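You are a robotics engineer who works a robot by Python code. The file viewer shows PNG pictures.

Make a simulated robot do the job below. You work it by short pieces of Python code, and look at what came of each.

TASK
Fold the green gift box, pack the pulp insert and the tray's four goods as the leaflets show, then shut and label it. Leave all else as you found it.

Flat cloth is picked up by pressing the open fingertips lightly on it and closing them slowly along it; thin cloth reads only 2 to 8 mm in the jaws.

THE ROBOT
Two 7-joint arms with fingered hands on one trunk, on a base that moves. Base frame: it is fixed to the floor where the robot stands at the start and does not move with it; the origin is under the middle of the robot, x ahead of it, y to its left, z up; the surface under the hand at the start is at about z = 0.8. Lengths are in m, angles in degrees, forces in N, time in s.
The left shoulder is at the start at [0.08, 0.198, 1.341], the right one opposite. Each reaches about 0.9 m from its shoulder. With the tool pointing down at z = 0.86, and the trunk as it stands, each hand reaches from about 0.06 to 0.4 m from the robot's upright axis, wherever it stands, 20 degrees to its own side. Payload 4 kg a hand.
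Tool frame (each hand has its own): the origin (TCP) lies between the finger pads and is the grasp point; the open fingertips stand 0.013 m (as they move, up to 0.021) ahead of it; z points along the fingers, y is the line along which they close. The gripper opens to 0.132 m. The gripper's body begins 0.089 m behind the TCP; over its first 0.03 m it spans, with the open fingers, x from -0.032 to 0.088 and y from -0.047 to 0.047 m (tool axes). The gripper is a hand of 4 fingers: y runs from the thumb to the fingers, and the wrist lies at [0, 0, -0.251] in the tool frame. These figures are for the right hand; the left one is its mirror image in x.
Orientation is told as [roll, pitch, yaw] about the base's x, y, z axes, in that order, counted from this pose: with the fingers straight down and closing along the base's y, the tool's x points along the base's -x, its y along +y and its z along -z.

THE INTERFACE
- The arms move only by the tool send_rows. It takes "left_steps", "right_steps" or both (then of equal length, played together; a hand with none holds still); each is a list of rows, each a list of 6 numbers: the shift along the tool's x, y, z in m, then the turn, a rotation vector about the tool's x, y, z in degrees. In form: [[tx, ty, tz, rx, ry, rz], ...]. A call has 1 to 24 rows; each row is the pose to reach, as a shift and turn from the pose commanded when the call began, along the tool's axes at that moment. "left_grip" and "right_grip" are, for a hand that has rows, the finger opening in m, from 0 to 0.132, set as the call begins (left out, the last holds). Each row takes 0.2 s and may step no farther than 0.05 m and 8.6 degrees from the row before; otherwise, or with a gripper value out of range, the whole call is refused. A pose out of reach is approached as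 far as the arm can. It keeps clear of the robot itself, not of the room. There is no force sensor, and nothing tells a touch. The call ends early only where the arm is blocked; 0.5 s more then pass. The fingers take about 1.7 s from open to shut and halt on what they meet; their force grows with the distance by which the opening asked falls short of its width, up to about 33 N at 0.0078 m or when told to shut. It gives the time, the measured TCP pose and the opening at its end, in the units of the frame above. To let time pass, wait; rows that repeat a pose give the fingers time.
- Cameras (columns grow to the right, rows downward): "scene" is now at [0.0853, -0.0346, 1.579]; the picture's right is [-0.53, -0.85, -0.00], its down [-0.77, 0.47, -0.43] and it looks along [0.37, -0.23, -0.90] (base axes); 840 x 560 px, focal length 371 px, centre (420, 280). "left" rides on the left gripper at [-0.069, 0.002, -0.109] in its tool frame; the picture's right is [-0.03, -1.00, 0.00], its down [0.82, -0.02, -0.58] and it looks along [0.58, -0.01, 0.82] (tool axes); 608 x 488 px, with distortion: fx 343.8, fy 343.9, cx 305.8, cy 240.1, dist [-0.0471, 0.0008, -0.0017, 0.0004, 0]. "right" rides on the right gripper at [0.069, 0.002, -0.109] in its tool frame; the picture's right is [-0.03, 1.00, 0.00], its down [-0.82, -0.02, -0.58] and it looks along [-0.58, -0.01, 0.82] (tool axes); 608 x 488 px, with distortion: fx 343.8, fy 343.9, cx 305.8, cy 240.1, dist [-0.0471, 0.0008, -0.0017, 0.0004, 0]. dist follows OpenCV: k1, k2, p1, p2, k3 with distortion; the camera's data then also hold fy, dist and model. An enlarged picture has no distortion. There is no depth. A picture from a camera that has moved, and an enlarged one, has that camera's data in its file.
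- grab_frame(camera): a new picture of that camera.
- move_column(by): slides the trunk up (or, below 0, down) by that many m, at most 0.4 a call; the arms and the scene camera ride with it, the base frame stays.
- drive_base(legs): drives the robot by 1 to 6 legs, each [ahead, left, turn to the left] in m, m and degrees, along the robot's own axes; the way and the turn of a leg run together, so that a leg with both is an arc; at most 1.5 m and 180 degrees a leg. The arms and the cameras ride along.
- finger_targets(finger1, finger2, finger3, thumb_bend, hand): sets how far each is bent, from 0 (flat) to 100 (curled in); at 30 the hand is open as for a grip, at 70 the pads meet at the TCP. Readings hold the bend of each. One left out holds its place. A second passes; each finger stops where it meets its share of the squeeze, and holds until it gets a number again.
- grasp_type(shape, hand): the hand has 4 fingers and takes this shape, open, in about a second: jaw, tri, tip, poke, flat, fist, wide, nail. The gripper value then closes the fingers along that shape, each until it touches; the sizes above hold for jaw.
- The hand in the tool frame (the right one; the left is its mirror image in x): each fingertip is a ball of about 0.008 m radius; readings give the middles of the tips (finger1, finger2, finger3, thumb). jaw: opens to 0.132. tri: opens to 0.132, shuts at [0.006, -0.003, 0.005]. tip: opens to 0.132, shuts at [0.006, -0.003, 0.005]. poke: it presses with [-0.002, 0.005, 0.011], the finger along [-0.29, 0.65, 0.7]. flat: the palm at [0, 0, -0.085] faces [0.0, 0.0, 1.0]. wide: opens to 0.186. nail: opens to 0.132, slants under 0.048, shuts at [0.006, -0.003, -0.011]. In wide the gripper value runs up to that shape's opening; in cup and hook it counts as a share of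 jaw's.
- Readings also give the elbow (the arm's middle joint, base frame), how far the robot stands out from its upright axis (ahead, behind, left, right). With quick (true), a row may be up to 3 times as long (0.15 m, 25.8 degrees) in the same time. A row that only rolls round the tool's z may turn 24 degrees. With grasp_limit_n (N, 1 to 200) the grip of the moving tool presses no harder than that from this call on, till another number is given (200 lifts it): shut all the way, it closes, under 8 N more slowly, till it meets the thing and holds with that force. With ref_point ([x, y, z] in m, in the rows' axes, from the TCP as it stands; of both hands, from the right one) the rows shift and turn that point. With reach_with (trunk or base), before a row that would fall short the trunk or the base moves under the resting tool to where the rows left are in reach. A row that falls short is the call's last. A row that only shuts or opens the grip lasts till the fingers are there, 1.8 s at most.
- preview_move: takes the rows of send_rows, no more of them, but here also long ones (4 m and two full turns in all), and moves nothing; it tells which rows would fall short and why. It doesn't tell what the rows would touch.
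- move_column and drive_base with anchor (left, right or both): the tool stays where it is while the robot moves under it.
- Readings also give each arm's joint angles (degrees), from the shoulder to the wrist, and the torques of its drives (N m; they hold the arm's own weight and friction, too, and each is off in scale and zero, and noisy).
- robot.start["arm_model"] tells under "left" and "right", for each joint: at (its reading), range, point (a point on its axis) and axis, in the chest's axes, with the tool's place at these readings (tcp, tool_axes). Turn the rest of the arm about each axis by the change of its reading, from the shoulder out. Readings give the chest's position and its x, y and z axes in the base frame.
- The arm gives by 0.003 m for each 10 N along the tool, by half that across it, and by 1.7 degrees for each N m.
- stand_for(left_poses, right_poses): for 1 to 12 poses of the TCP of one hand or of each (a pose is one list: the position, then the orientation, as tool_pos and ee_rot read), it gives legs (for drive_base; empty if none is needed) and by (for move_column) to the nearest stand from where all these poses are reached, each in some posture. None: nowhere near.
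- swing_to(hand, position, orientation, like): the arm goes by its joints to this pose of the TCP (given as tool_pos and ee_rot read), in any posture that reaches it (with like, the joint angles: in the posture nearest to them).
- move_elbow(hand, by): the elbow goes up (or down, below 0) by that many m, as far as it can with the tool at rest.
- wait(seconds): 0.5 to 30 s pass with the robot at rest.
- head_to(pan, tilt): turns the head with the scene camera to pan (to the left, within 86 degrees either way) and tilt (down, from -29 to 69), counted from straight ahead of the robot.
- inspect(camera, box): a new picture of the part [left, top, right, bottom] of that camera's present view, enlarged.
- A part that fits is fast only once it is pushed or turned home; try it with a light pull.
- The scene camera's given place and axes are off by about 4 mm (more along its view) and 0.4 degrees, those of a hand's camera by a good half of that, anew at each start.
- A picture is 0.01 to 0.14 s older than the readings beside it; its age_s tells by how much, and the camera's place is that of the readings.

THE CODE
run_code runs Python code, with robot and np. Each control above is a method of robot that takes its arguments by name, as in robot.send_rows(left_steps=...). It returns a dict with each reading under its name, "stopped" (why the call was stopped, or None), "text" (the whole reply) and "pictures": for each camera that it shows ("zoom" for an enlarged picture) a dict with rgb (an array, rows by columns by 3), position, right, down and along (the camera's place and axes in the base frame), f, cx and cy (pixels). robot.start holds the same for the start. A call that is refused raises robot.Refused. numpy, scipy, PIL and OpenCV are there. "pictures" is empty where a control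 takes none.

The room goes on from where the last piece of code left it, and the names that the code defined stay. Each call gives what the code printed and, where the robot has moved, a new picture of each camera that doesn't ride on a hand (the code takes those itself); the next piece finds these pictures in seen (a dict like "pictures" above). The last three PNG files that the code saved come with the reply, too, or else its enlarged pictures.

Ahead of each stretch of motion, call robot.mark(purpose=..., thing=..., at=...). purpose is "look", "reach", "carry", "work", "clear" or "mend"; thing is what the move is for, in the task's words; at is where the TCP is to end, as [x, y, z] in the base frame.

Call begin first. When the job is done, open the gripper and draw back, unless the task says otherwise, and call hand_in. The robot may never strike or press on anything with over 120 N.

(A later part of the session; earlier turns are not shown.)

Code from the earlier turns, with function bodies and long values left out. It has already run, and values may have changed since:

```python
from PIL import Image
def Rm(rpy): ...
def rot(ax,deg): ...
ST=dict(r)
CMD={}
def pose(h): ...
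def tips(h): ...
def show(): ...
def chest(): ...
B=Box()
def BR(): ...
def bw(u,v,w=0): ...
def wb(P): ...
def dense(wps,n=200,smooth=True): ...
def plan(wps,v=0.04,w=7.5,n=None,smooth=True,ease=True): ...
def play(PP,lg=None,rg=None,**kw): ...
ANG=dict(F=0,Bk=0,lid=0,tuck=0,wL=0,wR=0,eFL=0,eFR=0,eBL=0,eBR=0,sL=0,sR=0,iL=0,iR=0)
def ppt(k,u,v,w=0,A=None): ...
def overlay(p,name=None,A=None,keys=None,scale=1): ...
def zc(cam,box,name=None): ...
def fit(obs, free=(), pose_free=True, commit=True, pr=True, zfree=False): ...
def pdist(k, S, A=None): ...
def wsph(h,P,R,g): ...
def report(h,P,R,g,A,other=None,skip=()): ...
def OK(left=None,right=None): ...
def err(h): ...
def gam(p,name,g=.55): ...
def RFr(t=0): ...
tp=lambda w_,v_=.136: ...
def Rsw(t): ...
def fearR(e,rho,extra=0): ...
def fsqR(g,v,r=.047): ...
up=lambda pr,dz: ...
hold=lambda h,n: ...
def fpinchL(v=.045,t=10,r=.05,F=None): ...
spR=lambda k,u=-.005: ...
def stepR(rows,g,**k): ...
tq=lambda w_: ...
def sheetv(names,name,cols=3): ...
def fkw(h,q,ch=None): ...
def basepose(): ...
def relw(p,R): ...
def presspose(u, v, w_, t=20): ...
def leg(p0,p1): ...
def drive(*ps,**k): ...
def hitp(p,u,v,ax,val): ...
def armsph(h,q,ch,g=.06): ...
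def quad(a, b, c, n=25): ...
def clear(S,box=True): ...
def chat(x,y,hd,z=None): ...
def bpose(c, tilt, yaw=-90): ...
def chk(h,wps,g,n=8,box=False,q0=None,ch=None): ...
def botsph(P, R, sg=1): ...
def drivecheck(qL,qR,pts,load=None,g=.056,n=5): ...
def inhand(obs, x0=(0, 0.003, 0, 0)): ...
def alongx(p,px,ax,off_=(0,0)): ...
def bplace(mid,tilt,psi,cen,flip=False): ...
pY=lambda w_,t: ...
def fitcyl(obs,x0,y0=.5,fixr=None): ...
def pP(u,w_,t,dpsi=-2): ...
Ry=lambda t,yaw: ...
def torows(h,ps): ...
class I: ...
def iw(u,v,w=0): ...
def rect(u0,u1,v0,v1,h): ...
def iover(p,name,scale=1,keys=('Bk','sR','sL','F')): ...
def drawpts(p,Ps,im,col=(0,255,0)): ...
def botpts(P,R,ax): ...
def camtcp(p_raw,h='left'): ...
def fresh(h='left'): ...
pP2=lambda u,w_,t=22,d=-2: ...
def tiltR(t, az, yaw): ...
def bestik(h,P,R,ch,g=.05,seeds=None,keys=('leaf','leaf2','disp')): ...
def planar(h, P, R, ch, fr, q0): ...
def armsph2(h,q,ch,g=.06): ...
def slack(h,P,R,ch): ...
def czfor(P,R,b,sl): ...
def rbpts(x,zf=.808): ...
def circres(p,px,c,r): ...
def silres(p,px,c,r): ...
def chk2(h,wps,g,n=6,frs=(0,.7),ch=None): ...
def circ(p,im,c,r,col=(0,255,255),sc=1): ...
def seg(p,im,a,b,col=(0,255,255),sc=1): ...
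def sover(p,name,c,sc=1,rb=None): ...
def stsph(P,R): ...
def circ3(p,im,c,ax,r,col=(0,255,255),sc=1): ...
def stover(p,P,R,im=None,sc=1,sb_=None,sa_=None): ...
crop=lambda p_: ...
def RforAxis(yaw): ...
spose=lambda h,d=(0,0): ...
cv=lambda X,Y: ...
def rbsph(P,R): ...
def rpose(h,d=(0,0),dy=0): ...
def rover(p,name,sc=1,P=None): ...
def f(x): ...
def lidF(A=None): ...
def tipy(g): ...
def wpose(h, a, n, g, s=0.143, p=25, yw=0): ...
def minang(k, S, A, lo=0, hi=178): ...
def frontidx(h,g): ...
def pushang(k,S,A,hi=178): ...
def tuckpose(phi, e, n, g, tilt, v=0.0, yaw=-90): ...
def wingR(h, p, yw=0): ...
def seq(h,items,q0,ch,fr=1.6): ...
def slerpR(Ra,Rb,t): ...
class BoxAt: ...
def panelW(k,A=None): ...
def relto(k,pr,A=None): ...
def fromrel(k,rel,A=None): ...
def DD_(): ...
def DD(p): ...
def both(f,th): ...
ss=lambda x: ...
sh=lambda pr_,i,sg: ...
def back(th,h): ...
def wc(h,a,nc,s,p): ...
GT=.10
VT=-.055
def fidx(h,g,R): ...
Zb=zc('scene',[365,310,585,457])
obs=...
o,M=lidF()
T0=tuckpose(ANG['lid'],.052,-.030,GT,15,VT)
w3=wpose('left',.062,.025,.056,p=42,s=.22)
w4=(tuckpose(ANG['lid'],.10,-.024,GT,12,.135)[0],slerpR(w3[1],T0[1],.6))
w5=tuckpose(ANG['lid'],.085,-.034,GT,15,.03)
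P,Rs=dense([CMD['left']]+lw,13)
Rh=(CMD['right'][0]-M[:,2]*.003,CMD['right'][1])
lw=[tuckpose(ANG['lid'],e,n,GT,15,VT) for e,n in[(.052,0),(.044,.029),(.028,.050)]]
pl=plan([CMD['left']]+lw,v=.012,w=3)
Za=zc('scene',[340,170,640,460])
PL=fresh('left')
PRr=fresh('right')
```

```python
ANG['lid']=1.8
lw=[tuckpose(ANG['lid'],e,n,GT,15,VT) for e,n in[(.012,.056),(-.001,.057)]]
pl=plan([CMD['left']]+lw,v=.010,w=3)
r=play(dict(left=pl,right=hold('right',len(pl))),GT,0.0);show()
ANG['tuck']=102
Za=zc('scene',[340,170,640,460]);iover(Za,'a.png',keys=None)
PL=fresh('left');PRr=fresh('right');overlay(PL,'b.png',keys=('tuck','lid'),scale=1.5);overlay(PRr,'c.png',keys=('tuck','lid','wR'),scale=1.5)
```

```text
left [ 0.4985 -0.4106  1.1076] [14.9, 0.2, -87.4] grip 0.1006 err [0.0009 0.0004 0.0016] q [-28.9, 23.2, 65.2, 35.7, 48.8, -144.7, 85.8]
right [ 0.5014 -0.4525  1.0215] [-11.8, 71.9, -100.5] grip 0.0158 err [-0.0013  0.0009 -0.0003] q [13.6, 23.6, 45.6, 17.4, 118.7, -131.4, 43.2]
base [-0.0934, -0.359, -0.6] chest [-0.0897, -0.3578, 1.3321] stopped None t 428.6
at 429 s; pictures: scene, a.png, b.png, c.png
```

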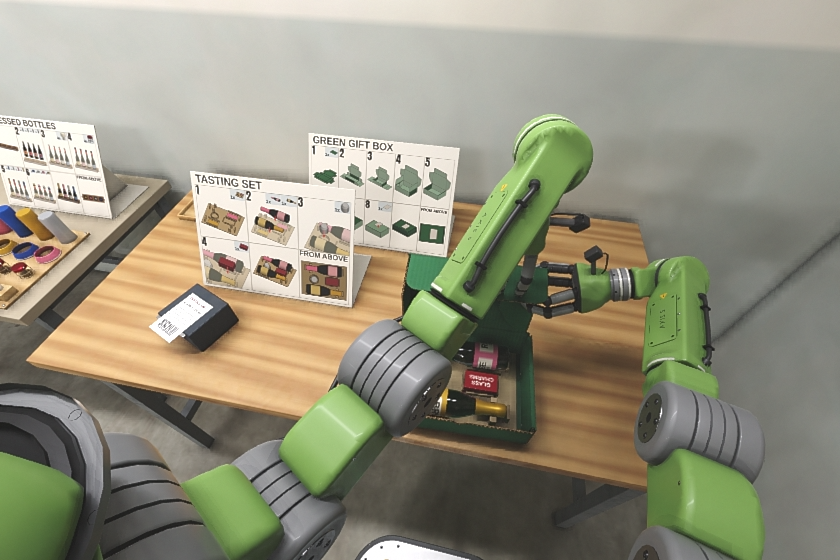

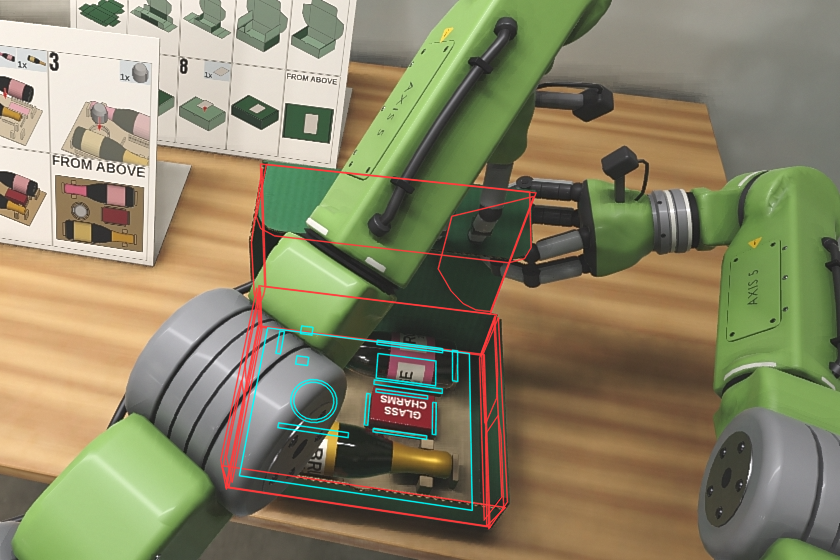

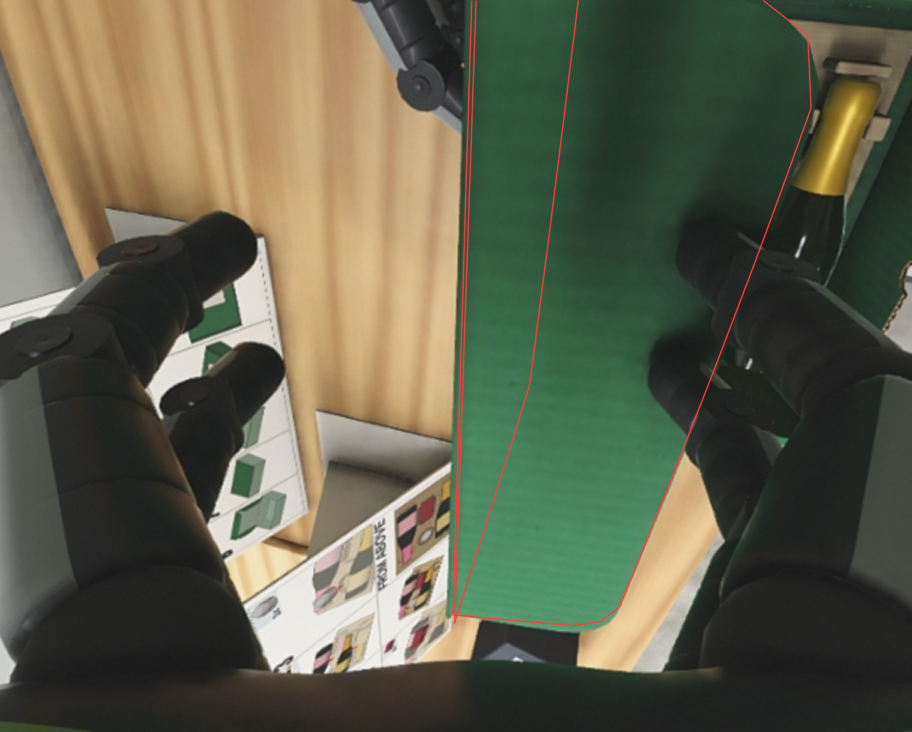

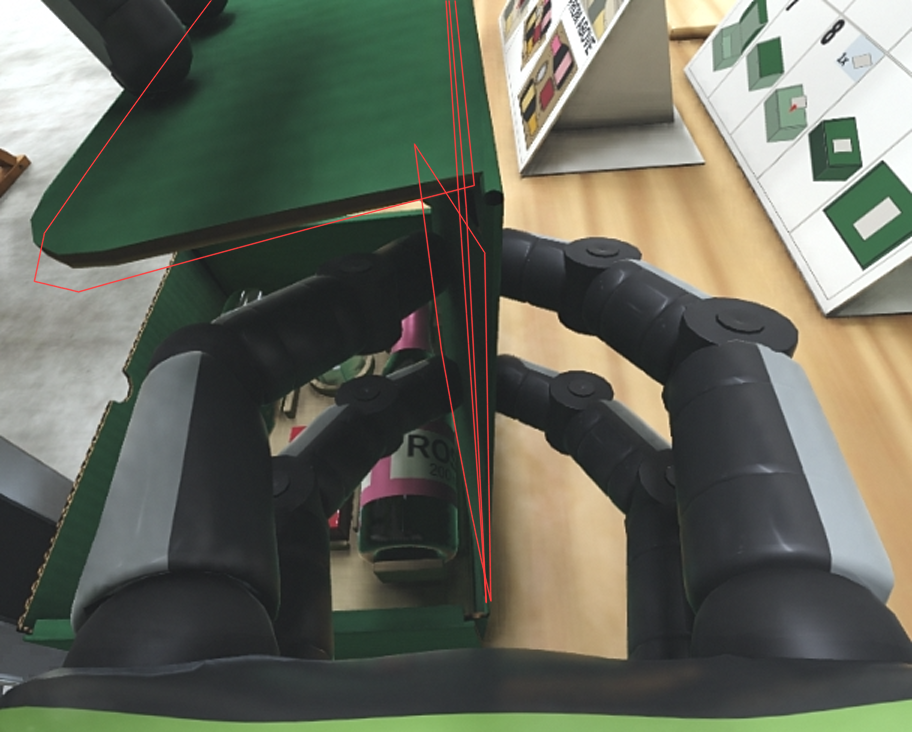

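```python
ANG.update(lid=1.0,tuck=100)
def holdpose(p,yw,g=.132,v=-.085,w=.058,gap=.001):
    R=rot('z',B.psi)@rot('z',-yw)@rot('x',90-p)@Rm([0,0,-90])
    P=bw(.2,v,w)-R@np.array([.018,-tipy(g),.005])
    for _ in range(40):
        S=wsph('right',P,R,g);m=min(pdist(k,S)[0].min() for k in('Bk','lid','sR'))-gap
        if abs(m)<1e-4: break
        P=P-BR()[:,0]*m
    return P,R
ch=chest()
for p,yw,g in[(45,10,.132),(50,15,.132),(55,15,.132),(55,20,.132),(50,12,.11),(60,15,.132)]:
    pr=holdpose(p,yw,g);q,e=planar('right',*pr,ch,1.8,np.array(ST['right_joint angles'],float))
    print(p,yw,g,pr[0].round(3),'sl %.3f'%slack('right',*pr,ch),q.round(0),'%.4f'%e,report('right',*pr,g,{'wR':90}),'low %.3f'%(wsph('right',*pr,g)[:,2]-wsph('right',*pr,g)[:,3]).min())
```

```text
45 10 0.132 [ 0.579 -0.466  0.851] sl -0.006 [  8.  59.  -1.   8.  73. -87.   7.] 0.0057 {'Bk': (0.001, (0.155, -0.129), 36), 'lid': (0.004, (0.186, -0.11), 15), 'wR': (0.007, (0.202, -0.111), 18), 'eBR': (0.002, (0.16, -0.124), 37), 'sR': (0.005, (0.121, -0.203), 38), 'iR': (0.009, (0.118, -0.262), 36)} low 0.827
50 15 0.132 [ 0.581 -0.473  0.853] sl 0.012 [  7.  45.  18.  10.  68. -88.  18.] 0.0000 {'Bk': (0.001, (0.159, -0.129), 36), 'lid': (0.007, (0.188, -0.108), 15), 'wR': (0.009, (0.205, -0.109), 18), 'eBR': (0.002, (0.17, -0.123), 38), 'sR': (0.005, (0.121, -0.208), 38), 'iR': (0.009, (0.12, -0.252), 37)} low 0.829
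55 15 0.132 [ 0.581 -0.473  0.854] sl 0.017 [  5.  42.  22.  12.  63. -90.  24.] 0.0000 {'Bk': (0.001, (0.163, -0.129), 36), 'lid': (0.007, (0.175, -0.139), 38), 'wR': (0.008, (0.181, -0.116), 39), 'eBR': (0.002, (0.175, -0.123), 38), 'sR': (0.005, (0.121, -0.212), 38), 'iR': (0.009, (0.119, -0.254), 36)} low 0.831
55 20 0.132 [ 0.582 -0.479  0.854] sl 0.027 [  6.  36.  28.  16.  62. -89.  29.] 0.0000 {'Bk': (0.001, (0.175, -0.138), 38), 'lid': (0.006, (0.181, -0.143), 39), 'wR': (0.007, (0.181, -0.117), 39), 'eBR': (0.001, (0.175, -0.124), 38), 'sR': (0.005, (0.12, -0.212), 38), 'iR': (0.009, (0.12, -0.248), 37)} low 0.831
50 12 0.11 [ 0.575 -0.467  0.853] sl 0.010 [  6.  47.  16.   9.  68. -89.  16.] 0.0000 {'Bk': (0.001, (0.17, -0.138), 38), 'lid': (0.004, (0.204, -0.121), 18), 'wR': (0.007, (0.204, -0.113), 18), 'eBR': (0.001, (0.17, -0.124), 38), 'sR': (0.004, (0.12, -0.213), 39), 'iR': (0.009, (0.12, -0.247), 38)} low 0.829
60 15 0.132 [ 0.581 -0.474  0.856] sl 0.020 [  3.  41.  24.  13.  58. -91.  28.] 0.0000 {'Bk': (0.001, (0.167, -0.129), 36), 'lid': (0.005, (0.179, -0.138), 38), 'wR': (0.006, (0.179, -0.116), 38), 'eBR': (0.002, (0.18, -0.123), 38), 'sR': (0.006, (0.122, -0.217), 38), 'iR': (0.009, (0.119, -0.25), 36)} low 0.834
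at 429 s; pictures: none, as the robot has not moved
```

```python
HP=holdpose(52,14,.132,v=-.078);print(report('right',*HP,.132,{'wR':90}),slack('right',*HP,ch))
U=BR()[:,0];V=BR()[:,1]
r1=[wpose('right',-.025,.050,.056,p=19,s=.138),wpose('right',.018,.052,.056,p=25,s=.12),wpose('right',.05,.035,.056,p=34,s=.085)]
r2=[(HP[0]-V*.095+U*-.012+[0,0,.05],slerpR(r1[-1][1],HP[1],.75)),(HP[0]-V*.045+U*.004+[0,0,.015],HP[1]),HP]
SLh=wsph('left',*pose('left'),GT)
P,Rs=dense([CMD['right']]+r1,9)
for i in range(len(P)): print(P[i].round(3),report('right',P[i],Rs[i].as_matrix(),.056,{},other=SLh,skip=('wR',)))
P,Rs=dense([r1[-1]]+r2,11)
for i in range(len(P)): print(P[i].round(3),'%.3f'%slack('right',P[i],Rs[i].as_matrix(),ch),report('right',P[i],Rs[i].as_matrix(),.132,{'wR':90}))
print(OK(right=r1+r2))
```

```text
{'Bk': (0.001, (0.16, -0.123), 36), 'lid': (0.005, (0.178, -0.138), 39), 'wR': (0.006, (0.178, -0.116), 39), 'eBR': (0.002, (0.178, -0.122), 39), 'sR': (0.006, (0.122, -0.216), 39), 'iR': (0.01, (0.121, -0.244), 38)} 0.012989932275196292
[ 0.503 -0.453  1.022] {'tuck': (0.011, (0.441, -0.136), 18), 'hand': 0.036}
[ 0.491 -0.465  1.013] {'hand': 0.046}
[ 0.488 -0.478  1.006] {'lid': (0.011, (0.321, -0.111), 0), 'hand': 0.058}
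[ 0.487 -0.494  1.001] {'lid': (0.01, (0.316, -0.126), 0), 'hand': 0.071}
[ 0.487 -0.51   0.995] {'hand': 0.086}
[ 0.487 -0.522  0.989] {'hand': 0.099}
[ 0.491 -0.533  0.98 ] {'hand': 0.113}
[ 0.497 -0.543  0.97 ] {'hand': 0.128}
[ 0.504 -0.551  0.958] {'hand': 0.142}
[ 0.504 -0.551  0.958] 0.029 {}
[ 0.522 -0.555  0.948] 0.020 {}
[ 0.538 -0.558  0.938] 0.013 {}
[ 0.552 -0.56   0.927] 0.008 {}
[ 0.563 -0.56   0.916] 0.006 {}
[ 0.572 -0.56   0.905] 0.005 {}
[ 0.578 -0.554  0.893] 0.004 {}
[ 0.584 -0.535  0.881] 0.004 {'Bk': (0.01, (0.191, -0.15), 11), 'eBR': (0.012, (0.191, -0.122), 11)}
[ 0.586 -0.513  0.87 ] 0.008 {'Bk': (0.01, (0.186, -0.132), 12), 'lid': (0.01, (0.186, -0.132), 12), 'wR': (0.01, (0.186, -0.11), 12), 'eBR': (0.011, (0.186, -0.117), 12), 'sR': (0.012, (0.121, -0.194), 33)}
[ 0.585 -0.491  0.861] 0.009 {'Bk': (0.005, (0.154, -0.137), 34), 'lid': (0.01, (0.19, -0.121), 14), 'wR': (0.011, (0.202, -0.107), 16), 'eBR': (0.005, (0.154, -0.122), 34), 'sR': (0.007, (0.122, -0.199), 35)}
[ 0.58  -0.465  0.853] 0.013 {'Bk': (0.001, (0.16, -0.123), 36), 'lid': (0.005, (0.178, -0.138), 39), 'wR': (0.006, (0.178, -0.116), 39), 'eBR': (0.002, (0.178, -0.122), 39), 'sR': (0.006, (0.122, -0.216), 39), 'iR': (0.01, (0.121, -0.244), 38)}
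every row is in reach
True
at 429 s; pictures: scene
```

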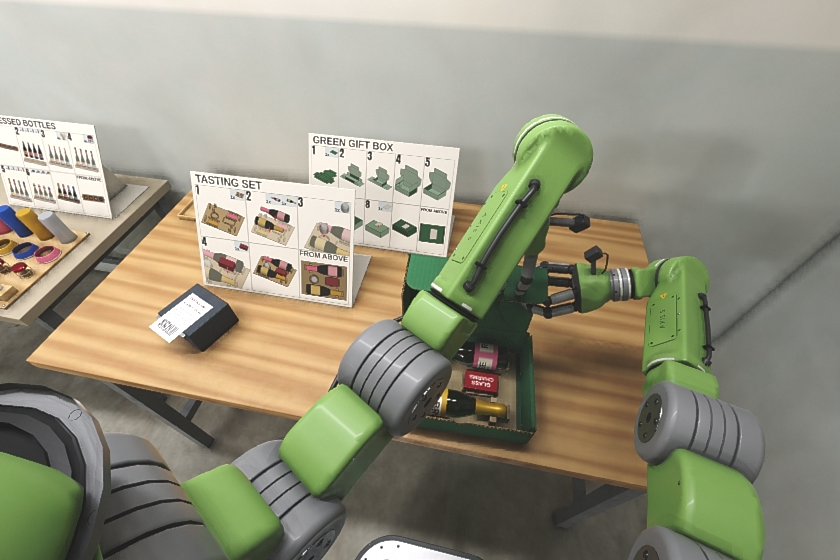

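```python
robot.mark(purpose='reach',thing='back wall of the green gift box',at=list(map(float,HP[0])))
pr=plan([CMD['right']]+r1,v=.018,w=5)
r=play(dict(left=hold('left',len(pr)),right=pr),GT,.056,grasp_limit_n=200);show()
ANG['wR']=90
Za=zc('scene',[340,170,640,460]);iover(Za,'a.png',keys=None)
PL=fresh('left');PRr=fresh('right');overlay(PL,'b.png',keys=('tuck','lid'),scale=1.5);overlay(PRr,'c.png',keys=('tuck','lid','wR','sR','Bk'),scale=1.5)
```

```text
left [ 0.4978 -0.4111  1.1048] [14.8, 0.2, -87.4] grip 0.0996 err [ 0.0002 -0.0001 -0.0012] q [-29.0, 23.0, 65.3, 35.8, 48.9, -144.8, 85.9]
right [ 0.5048 -0.5506  0.958 ] [-4.5, 56.3, -90.9] grip 0.0566 err [ 0.0008 -0.0001 -0.0001] q [19.8, 37.4, 29.4, 17.2, 103.1, -136.1, 34.4]
base [-0.0934, -0.359, -0.6] chest [-0.0916, -0.3594, 1.3332] stopped None t 431.6
at 432 s; pictures: scene, a.png, b.png, c.png
```

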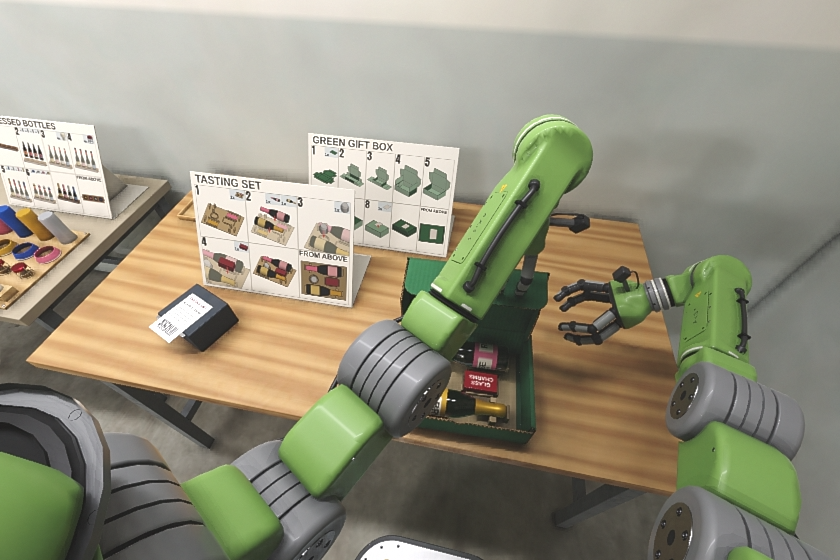

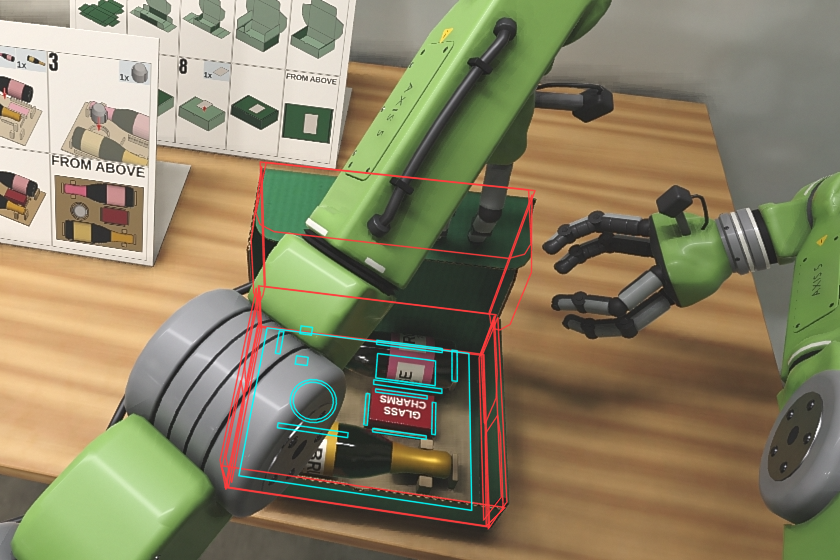

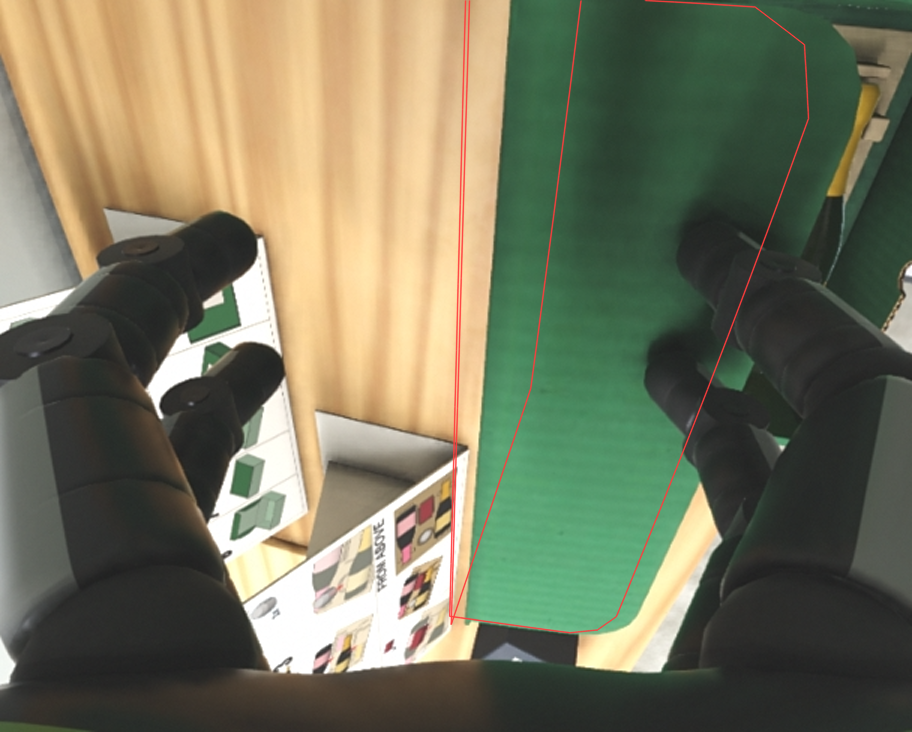

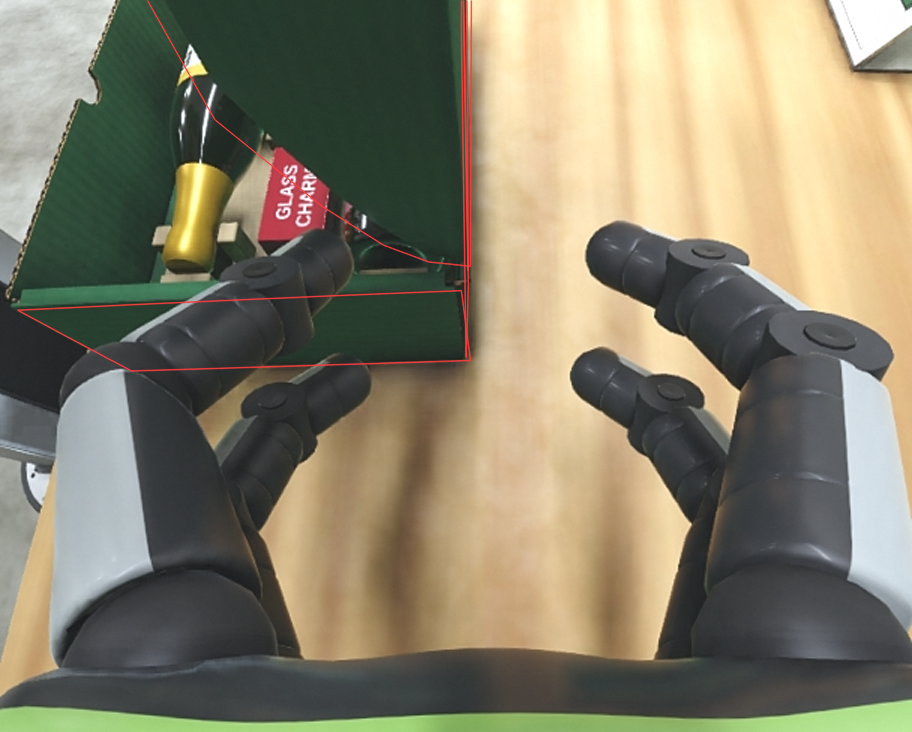

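```python
Zb=zc('scene',[480,255,600,360]);gam(Zb,'b.png',.55)
ANG['lid']=3.6;ANG['tuck']=101
ims=[]
for t in(97,104,111):
    ims.append(overlay(PRr,None,A={'wR':t},keys=('wR',),scale=1.5)[0:330,120:520])
Image.fromarray(np.clip((np.hstack(ims)/255.)**.6*280,0,255).astype(np.uint8)).save('c.png')
overlay(PL,'a.png',keys=('tuck','lid'),scale=1.5)
```

```text
at 432 s; pictures: b.png, c.png, a.png
```

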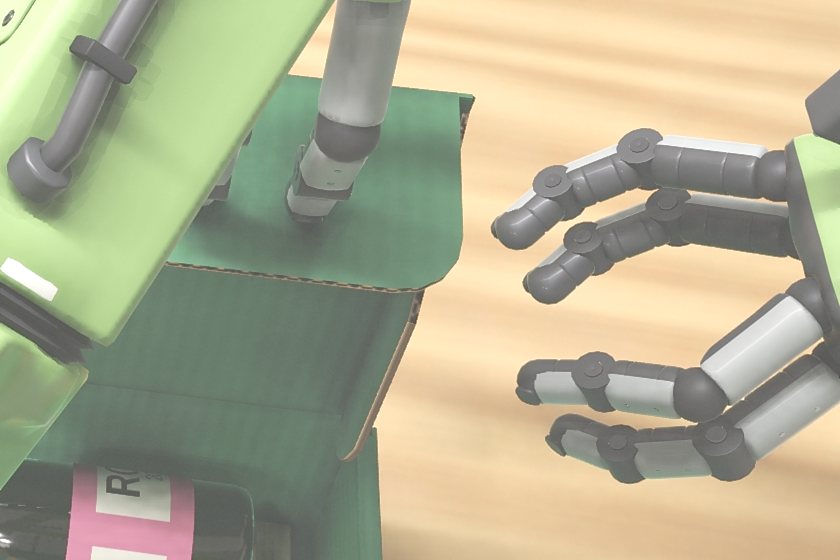

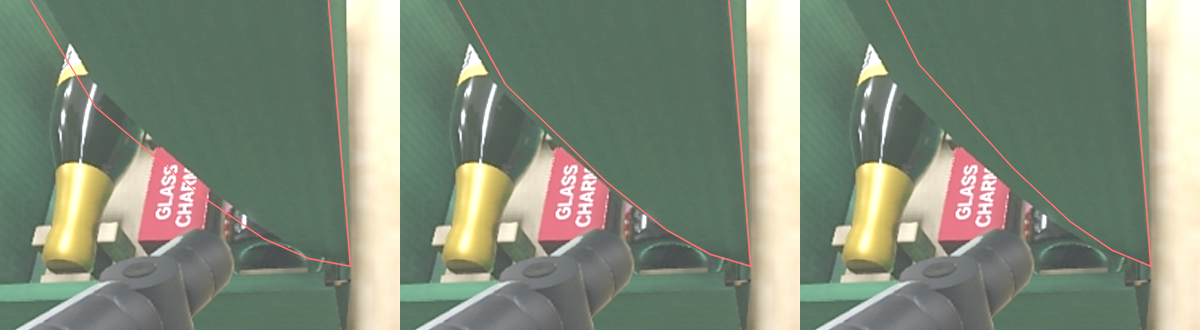

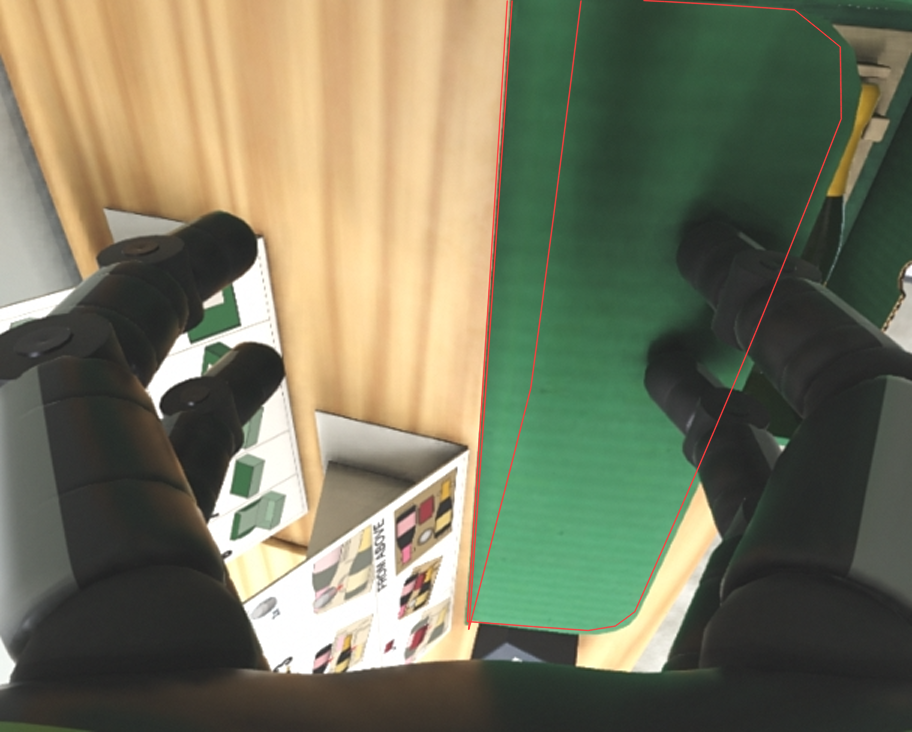

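```python
ANG['wR']=103
Ra_=rot('z',-6)@HP[1]
r2=[(HP[0]-V*.095+U*-.016+[0,0,.05],slerpR(CMD['right'][1],Ra_,.8)),(HP[0]-V*.045+U*.006+[0,0,.015],rot('z',-3)@HP[1]),(HP[0]+U*.001,HP[1])]
P,Rs=dense([CMD['right']]+r2,9)
for i in range(len(P)): print(P[i].round(3),'%.3f'%slack('right',P[i],Rs[i].as_matrix(),chest()),report('right',P[i],Rs[i].as_matrix(),.132,{}))
if OK(right=r2):
    pr=plan([CMD['right']]+r2,v=.02,w=5)
    r=play(dict(left=hold('left',len(pr)),right=pr),GT,.132);show()
    Za=zc('scene',[340,170,640,460]);iover(Za,'a.png',keys=None)
    PL=fresh('left');PRr=fresh('right');overlay(PL,'b.png',keys=('tuck','lid'),scale=1.5);overlay(PRr,'c.png',keys=('sR','Bk'),scale=1.5)
```

```text
[ 0.504 -0.551  0.958] 0.028 {}
[ 0.523 -0.556  0.946] 0.024 {}
[ 0.54  -0.559  0.933] 0.022 {}
[ 0.554 -0.56   0.92 ] 0.022 {}
[ 0.567 -0.56   0.906] 0.023 {}
[ 0.579 -0.549  0.89 ] 0.016 {}
[ 0.588 -0.52   0.873] 0.012 {}
[ 0.588 -0.493  0.862] 0.009 {'Bk': (0.007, (0.155, -0.137), 34), 'eBR': (0.008, (0.155, -0.119), 34), 'sR': (0.009, (0.124, -0.199), 35)}
[ 0.581 -0.465  0.853] 0.010 {'Bk': (0.002, (0.16, -0.123), 36), 'lid': (0.006, (0.177, -0.138), 39), 'wR': (0.007, (0.177, -0.114), 39), 'eBR': (0.003, (0.178, -0.121), 39), 'sR': (0.007, (0.123, -0.216), 39), 'iR': (0.011, (0.122, -0.244), 38)}
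every row is in reach
left [ 0.4976 -0.411   1.1048] [14.8, 0.2, -87.4] grip 0.0999 err [ 0.     -0.     -0.0012] q [-29.0, 23.0, 65.3, 35.7, 48.8, -144.8, 85.9]
right [ 0.5832 -0.4638  0.8521] [0.4, 38.3, -101.2] grip 0.1309 err [ 0.0018  0.001  -0.0013] q [5.1, 44.2, 9.5, 26.0, 66.9, -93.5, 25.7]
base [-0.0934, -0.359, -0.6] chest [-0.0915, -0.3589, 1.3332] stopped None t 434.6
at 435 s; pictures: scene, a.png, b.png, c.png
```

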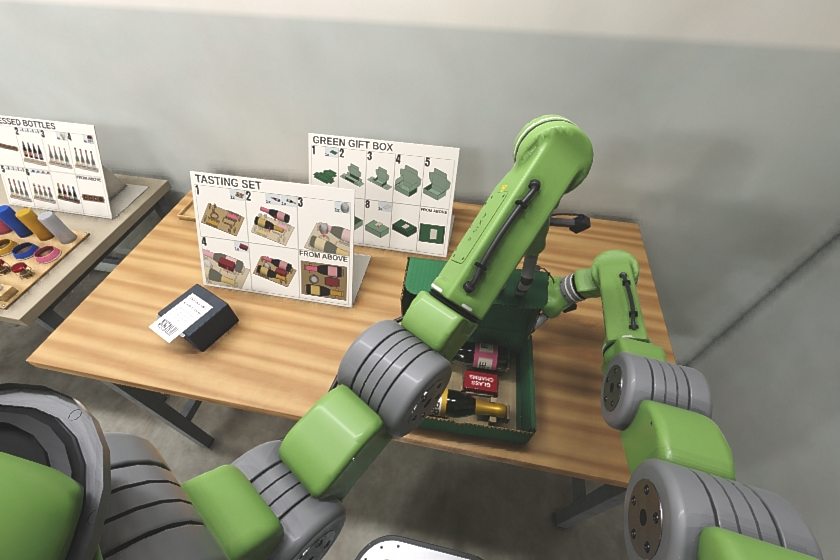

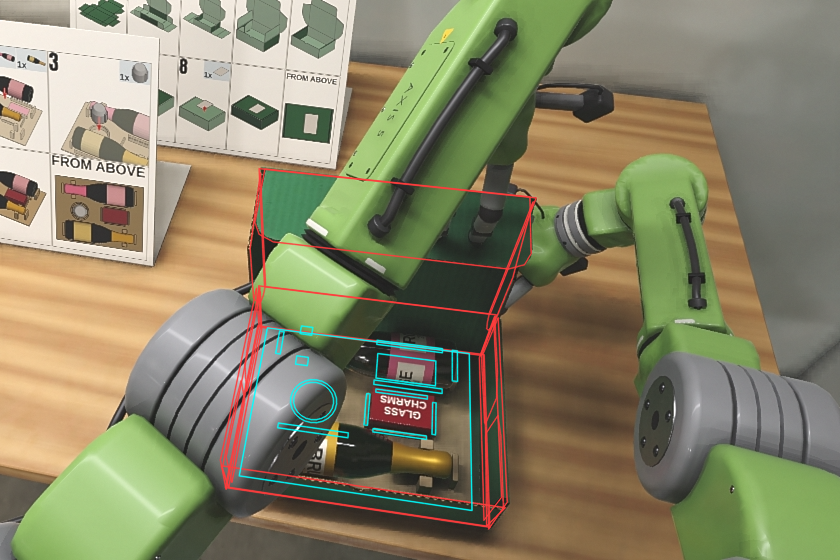

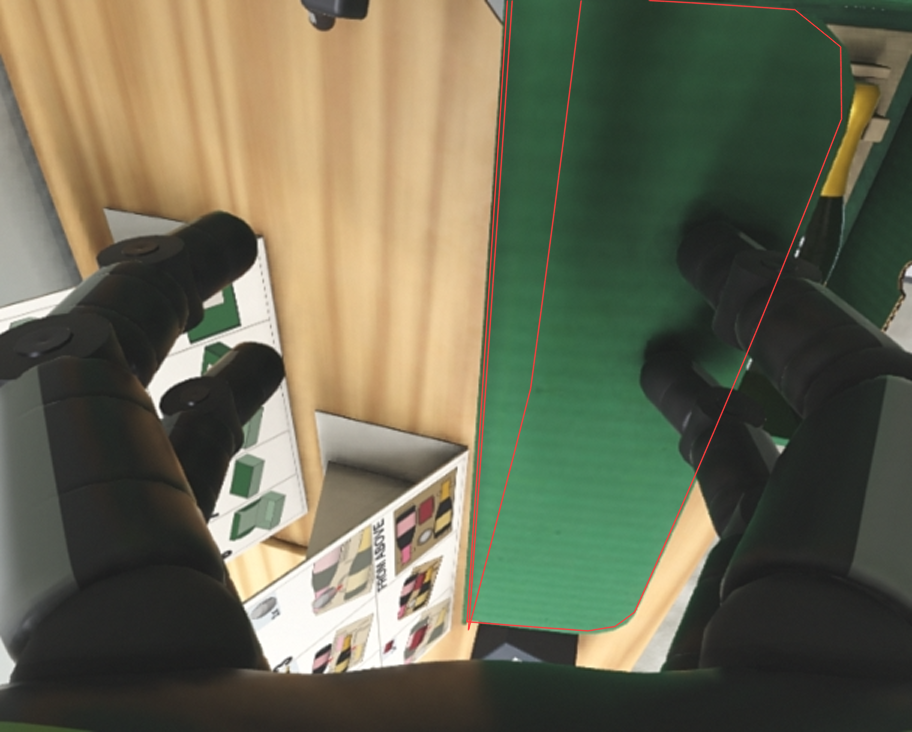

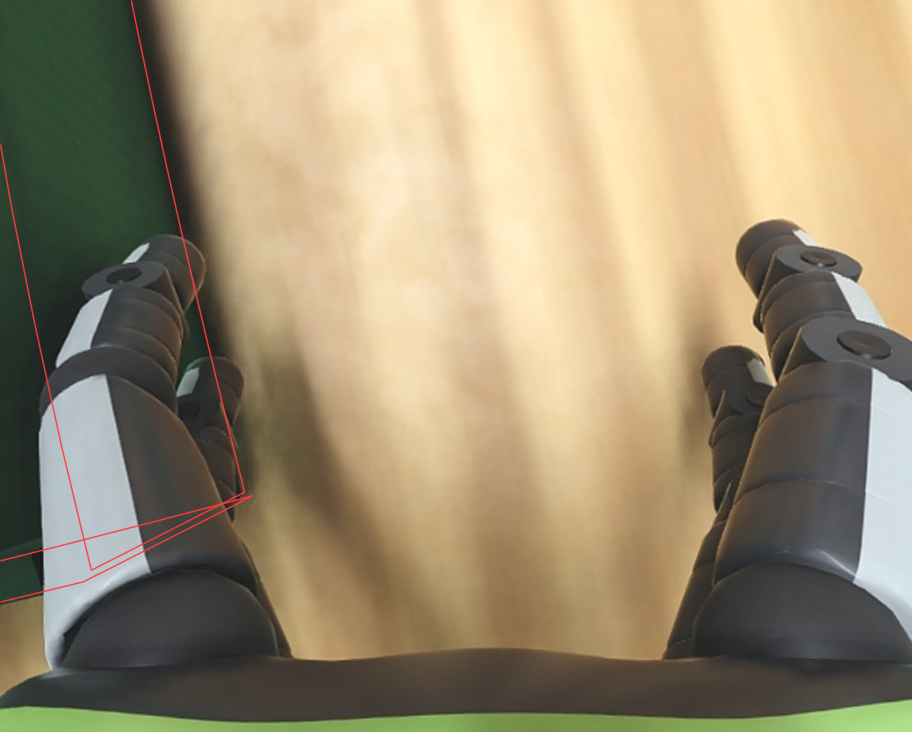

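```python
o,M=lidF();print(((tips('left')-o)@M).round(4))
EN=(-.001,.050)
def tilt_(ph): return float(np.interp(ph,[4,50,66,78],[15,12,12,16]))
cl=lambda ph:tuckpose(ph,*EN,GT,tilt_(ph),VT)
print(cl(3.6)[0]-CMD['left'][0])
q=np.array(ST['left_joint angles'],float);ch=chest();SRa=armsph2('right',np.array(ST['right_joint angles'],float),ch,.132)
for ph in(4,20,40,55,66,72,76,80):
    pr=cl(ph);q,e=planar('left',*pr,ch,1.8,q);SL=armsph2('left',q,ch,GT);A={'lid':ph,'tuck':102}
    print(ph,pr[0].round(3),q.round(0),'%.4f'%e,'arms',(np.linalg.norm(SL[:,None,:3]-SRa[None,:,:3],axis=2)-SL[:,None,3]-SRa[None,:,3]).min().round(3),report('left',*pr,GT,A),'tip',wb(ppt('tuck',.463,0,-.0025,A)).round(3))
print(wb(ppt('F',-.185,0,0)))
```

```text
[[ 0.2314 -0.0728 -0.0606]
 [ 0.2293 -0.0368 -0.0598]
 [ 0.1995 -0.0375  0.0521]
 [ 0.2006 -0.0742  0.0528]]
[ 0.0007  0.     -0.0017]
4 [ 0.497 -0.411  1.104] [ -29.   23.   64.   36.   48. -143.   85.] 0.0000 arms 0.108 {'tuck': (-0.0, (0.436, -0.073), 33)} tip [ 0.031 -0.     0.268]
20 [ 0.445 -0.413  1.081] [ -32.    9.   74.   41.   51. -148.   91.] 0.0000 arms 0.093 {'tuck': (-0.0, (0.436, -0.073), 33)} tip [-0.017 -0.     0.24 ]
40 [ 0.391 -0.416  1.033] [ -36.   -7.   82.   46.   47. -142.   91.] 0.0000 arms 0.049 {'tuck': (-0.0, (0.436, -0.037), 11)} tip [-0.063  0.     0.188]
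55 [ 0.363 -0.417  0.987] [ -38.  -17.   84.   47.   41. -133.   87.] 0.0000 arms 0.03 {'tuck': (-0.0, (0.436, -0.037), 11)} tip [-0.084  0.     0.14 ]
66 [ 0.35  -0.418  0.95 ] [ -39.  -22.   84.   47.   35. -124.   84.] 0.0000 arms 0.034 {'tuck': (-0.0, (0.436, -0.073), 33)} tip [-0.092  0.     0.102]
72 [ 0.345 -0.418  0.931] [ -41.  -25.   84.   47.   30. -118.   82.] 0.0000 arms 0.041 {'lid': (0.007, (0.291, -0.037), 0), 'tuck': (-0.0, (0.436, -0.073), 33)} tip [-0.093 -0.     0.081]
76 [ 0.344 -0.418  0.918] [ -41.  -27.   84.   47.   26. -113.   80.] 0.0000 arms 0.042 {'F': (0.009, (-0.197, -0.037), 11), 'lid': (0.002, (0.288, -0.037), 0), 'tuck': (-0.0, (0.436, -0.037), 11)} tip [-0.092 -0.     0.067]
80 [ 0.343 -0.418  0.904] [ -42.  -28.   83.   46.   24. -110.   79.] 0.0000 arms 0.041 {'F': (0.002, (-0.191, -0.037), 12), 'lid': (-0.003, (0.284, -0.037), 0), 'tuck': (-0.0, (0.436, -0.073), 33)} tip [-0.091  0.     0.054]
[-0.1089 -0.      0.0817]
at 435 s; pictures: none, as the robot has not moved
```

```python
EN=(-.0005,.0525)
robot.mark(purpose='work',thing='lid of the green gift box',at=list(map(float,cl(76)[0])))
phs=[5,7.5,11,15,19,23,27,31,35,38.5,41,42]
Rh=(HP[0]-U*.002,HP[1])
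r=play(dict(left=[cl(p) for p in phs],right=[Rh]*len(phs)),GT,.132);show()
ANG['lid']=42
Za=zc('scene',[340,230,640,480]);overlay(Za,'a.png')
PL=fresh('left');PRr=fresh('right');overlay(PL,'b.png',keys=('tuck','lid','F'),scale=1.5);overlay(PRr,'c.png',keys=('sR','Bk'),scale=1)
```

```text
left [ 0.3857 -0.4151  1.0252] [12.9, 0.4, -87.3] grip 0.1006 err [ 0.0016  0.0011 -0.0012] q [-36.5, -9.4, 79.7, 50.3, 47.3, -143.3, 92.4]
right [ 0.5801 -0.4627  0.8522] [0.3, 38.3, -101.3] grip 0.1309 err [ 0.0017  0.0022 -0.0012] q [5.1, 42.7, 10.9, 26.1, 67.0, -93.6, 25.8]
base [-0.0934, -0.359, -0.6] chest [-0.0906, -0.3594, 1.3345] stopped None t 437.5
at 438 s; pictures: scene, a.png, b.png, c.png
```

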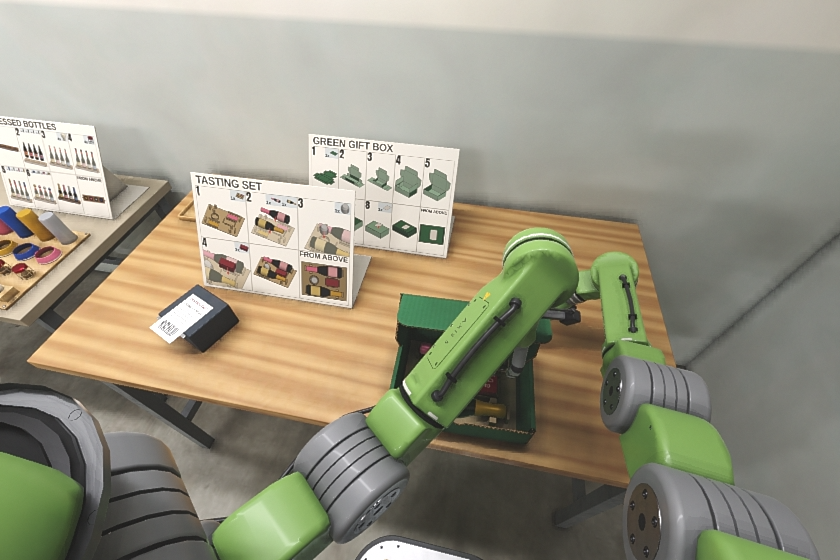

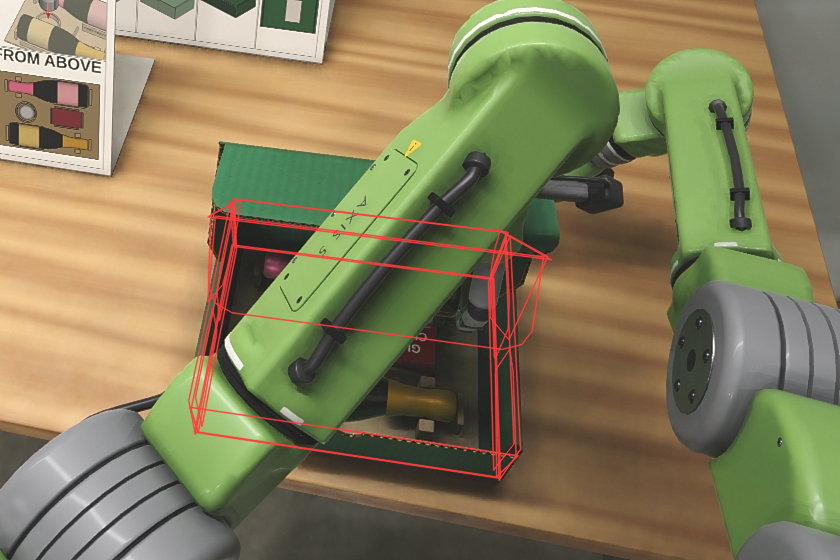

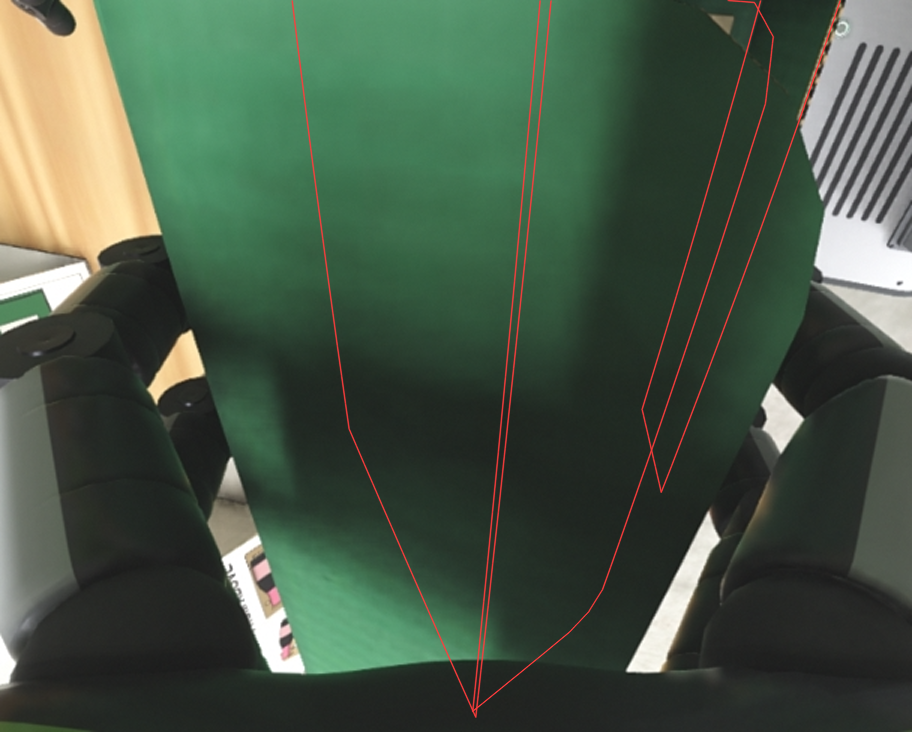

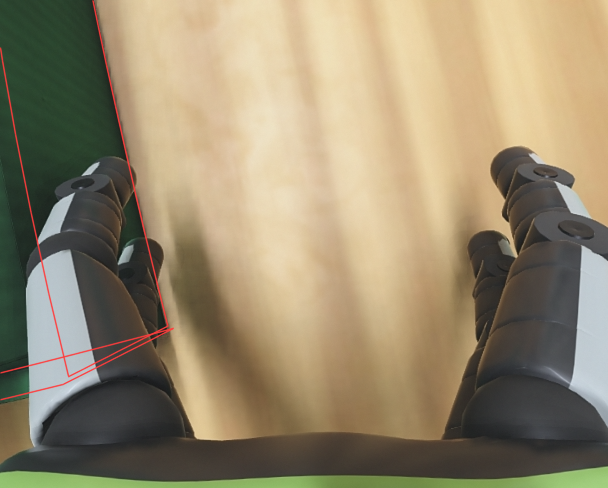

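```python
Zb=zc('scene',[380,280,500,360]);gam(Zb,'b.png',.6)
f15=lambda x,y:((x+.5)/1.5-.5,(y+.5)/1.5-.5)
ANG.update(lid=26,tuck=65)
cr=((.386,-.1,-.002),(.386,.1,-.002));ed=((.463,-.1,-.002),(.463,.1,-.002))
obs=[(PL,'lid',cr,f15(97,0)),(PL,'lid',cr,f15(200,350)),(PL,'lid',cr,f15(303,668)),(PL,'tuck',ed,f15(760,415)),(PL,'tuck',ed,f15(630,668)),(Za,'lid',(.386,.125,-.002),(226,144)),(Za,'tuck',ed,(300,224))]
fit(obs,free=('lid','tuck'),pose_free=False)
o,M=lidF();print(((tips('left')-o)@M).round(4));print(report('left',*pose('left'),GT,{}))
overlay(PL,'a.png',keys=('tuck','lid','F'),scale=1.5);overlay(Za,'c.png')
```

```text
c [ 0.384  -0.3612  0.8025] psi 2.7 {'lid': 26.0, 'tuck': 54.7} res mm [-0.5 -0.1  1.5 -0.8 -0.6 -1.2  0.3 -0.4]
[[ 0.1557 -0.0724 -0.0088]
 [ 0.1559 -0.0369 -0.0085]
 [ 0.1734 -0.0368  0.1069]
 [ 0.1745 -0.0735  0.1072]]
{'lid': (-0.003, (0.341, -0.073), 22), 'tuck': (0.001, (0.376, -0.073), 28)}
at 438 s; pictures: b.png, a.png, c.png
```

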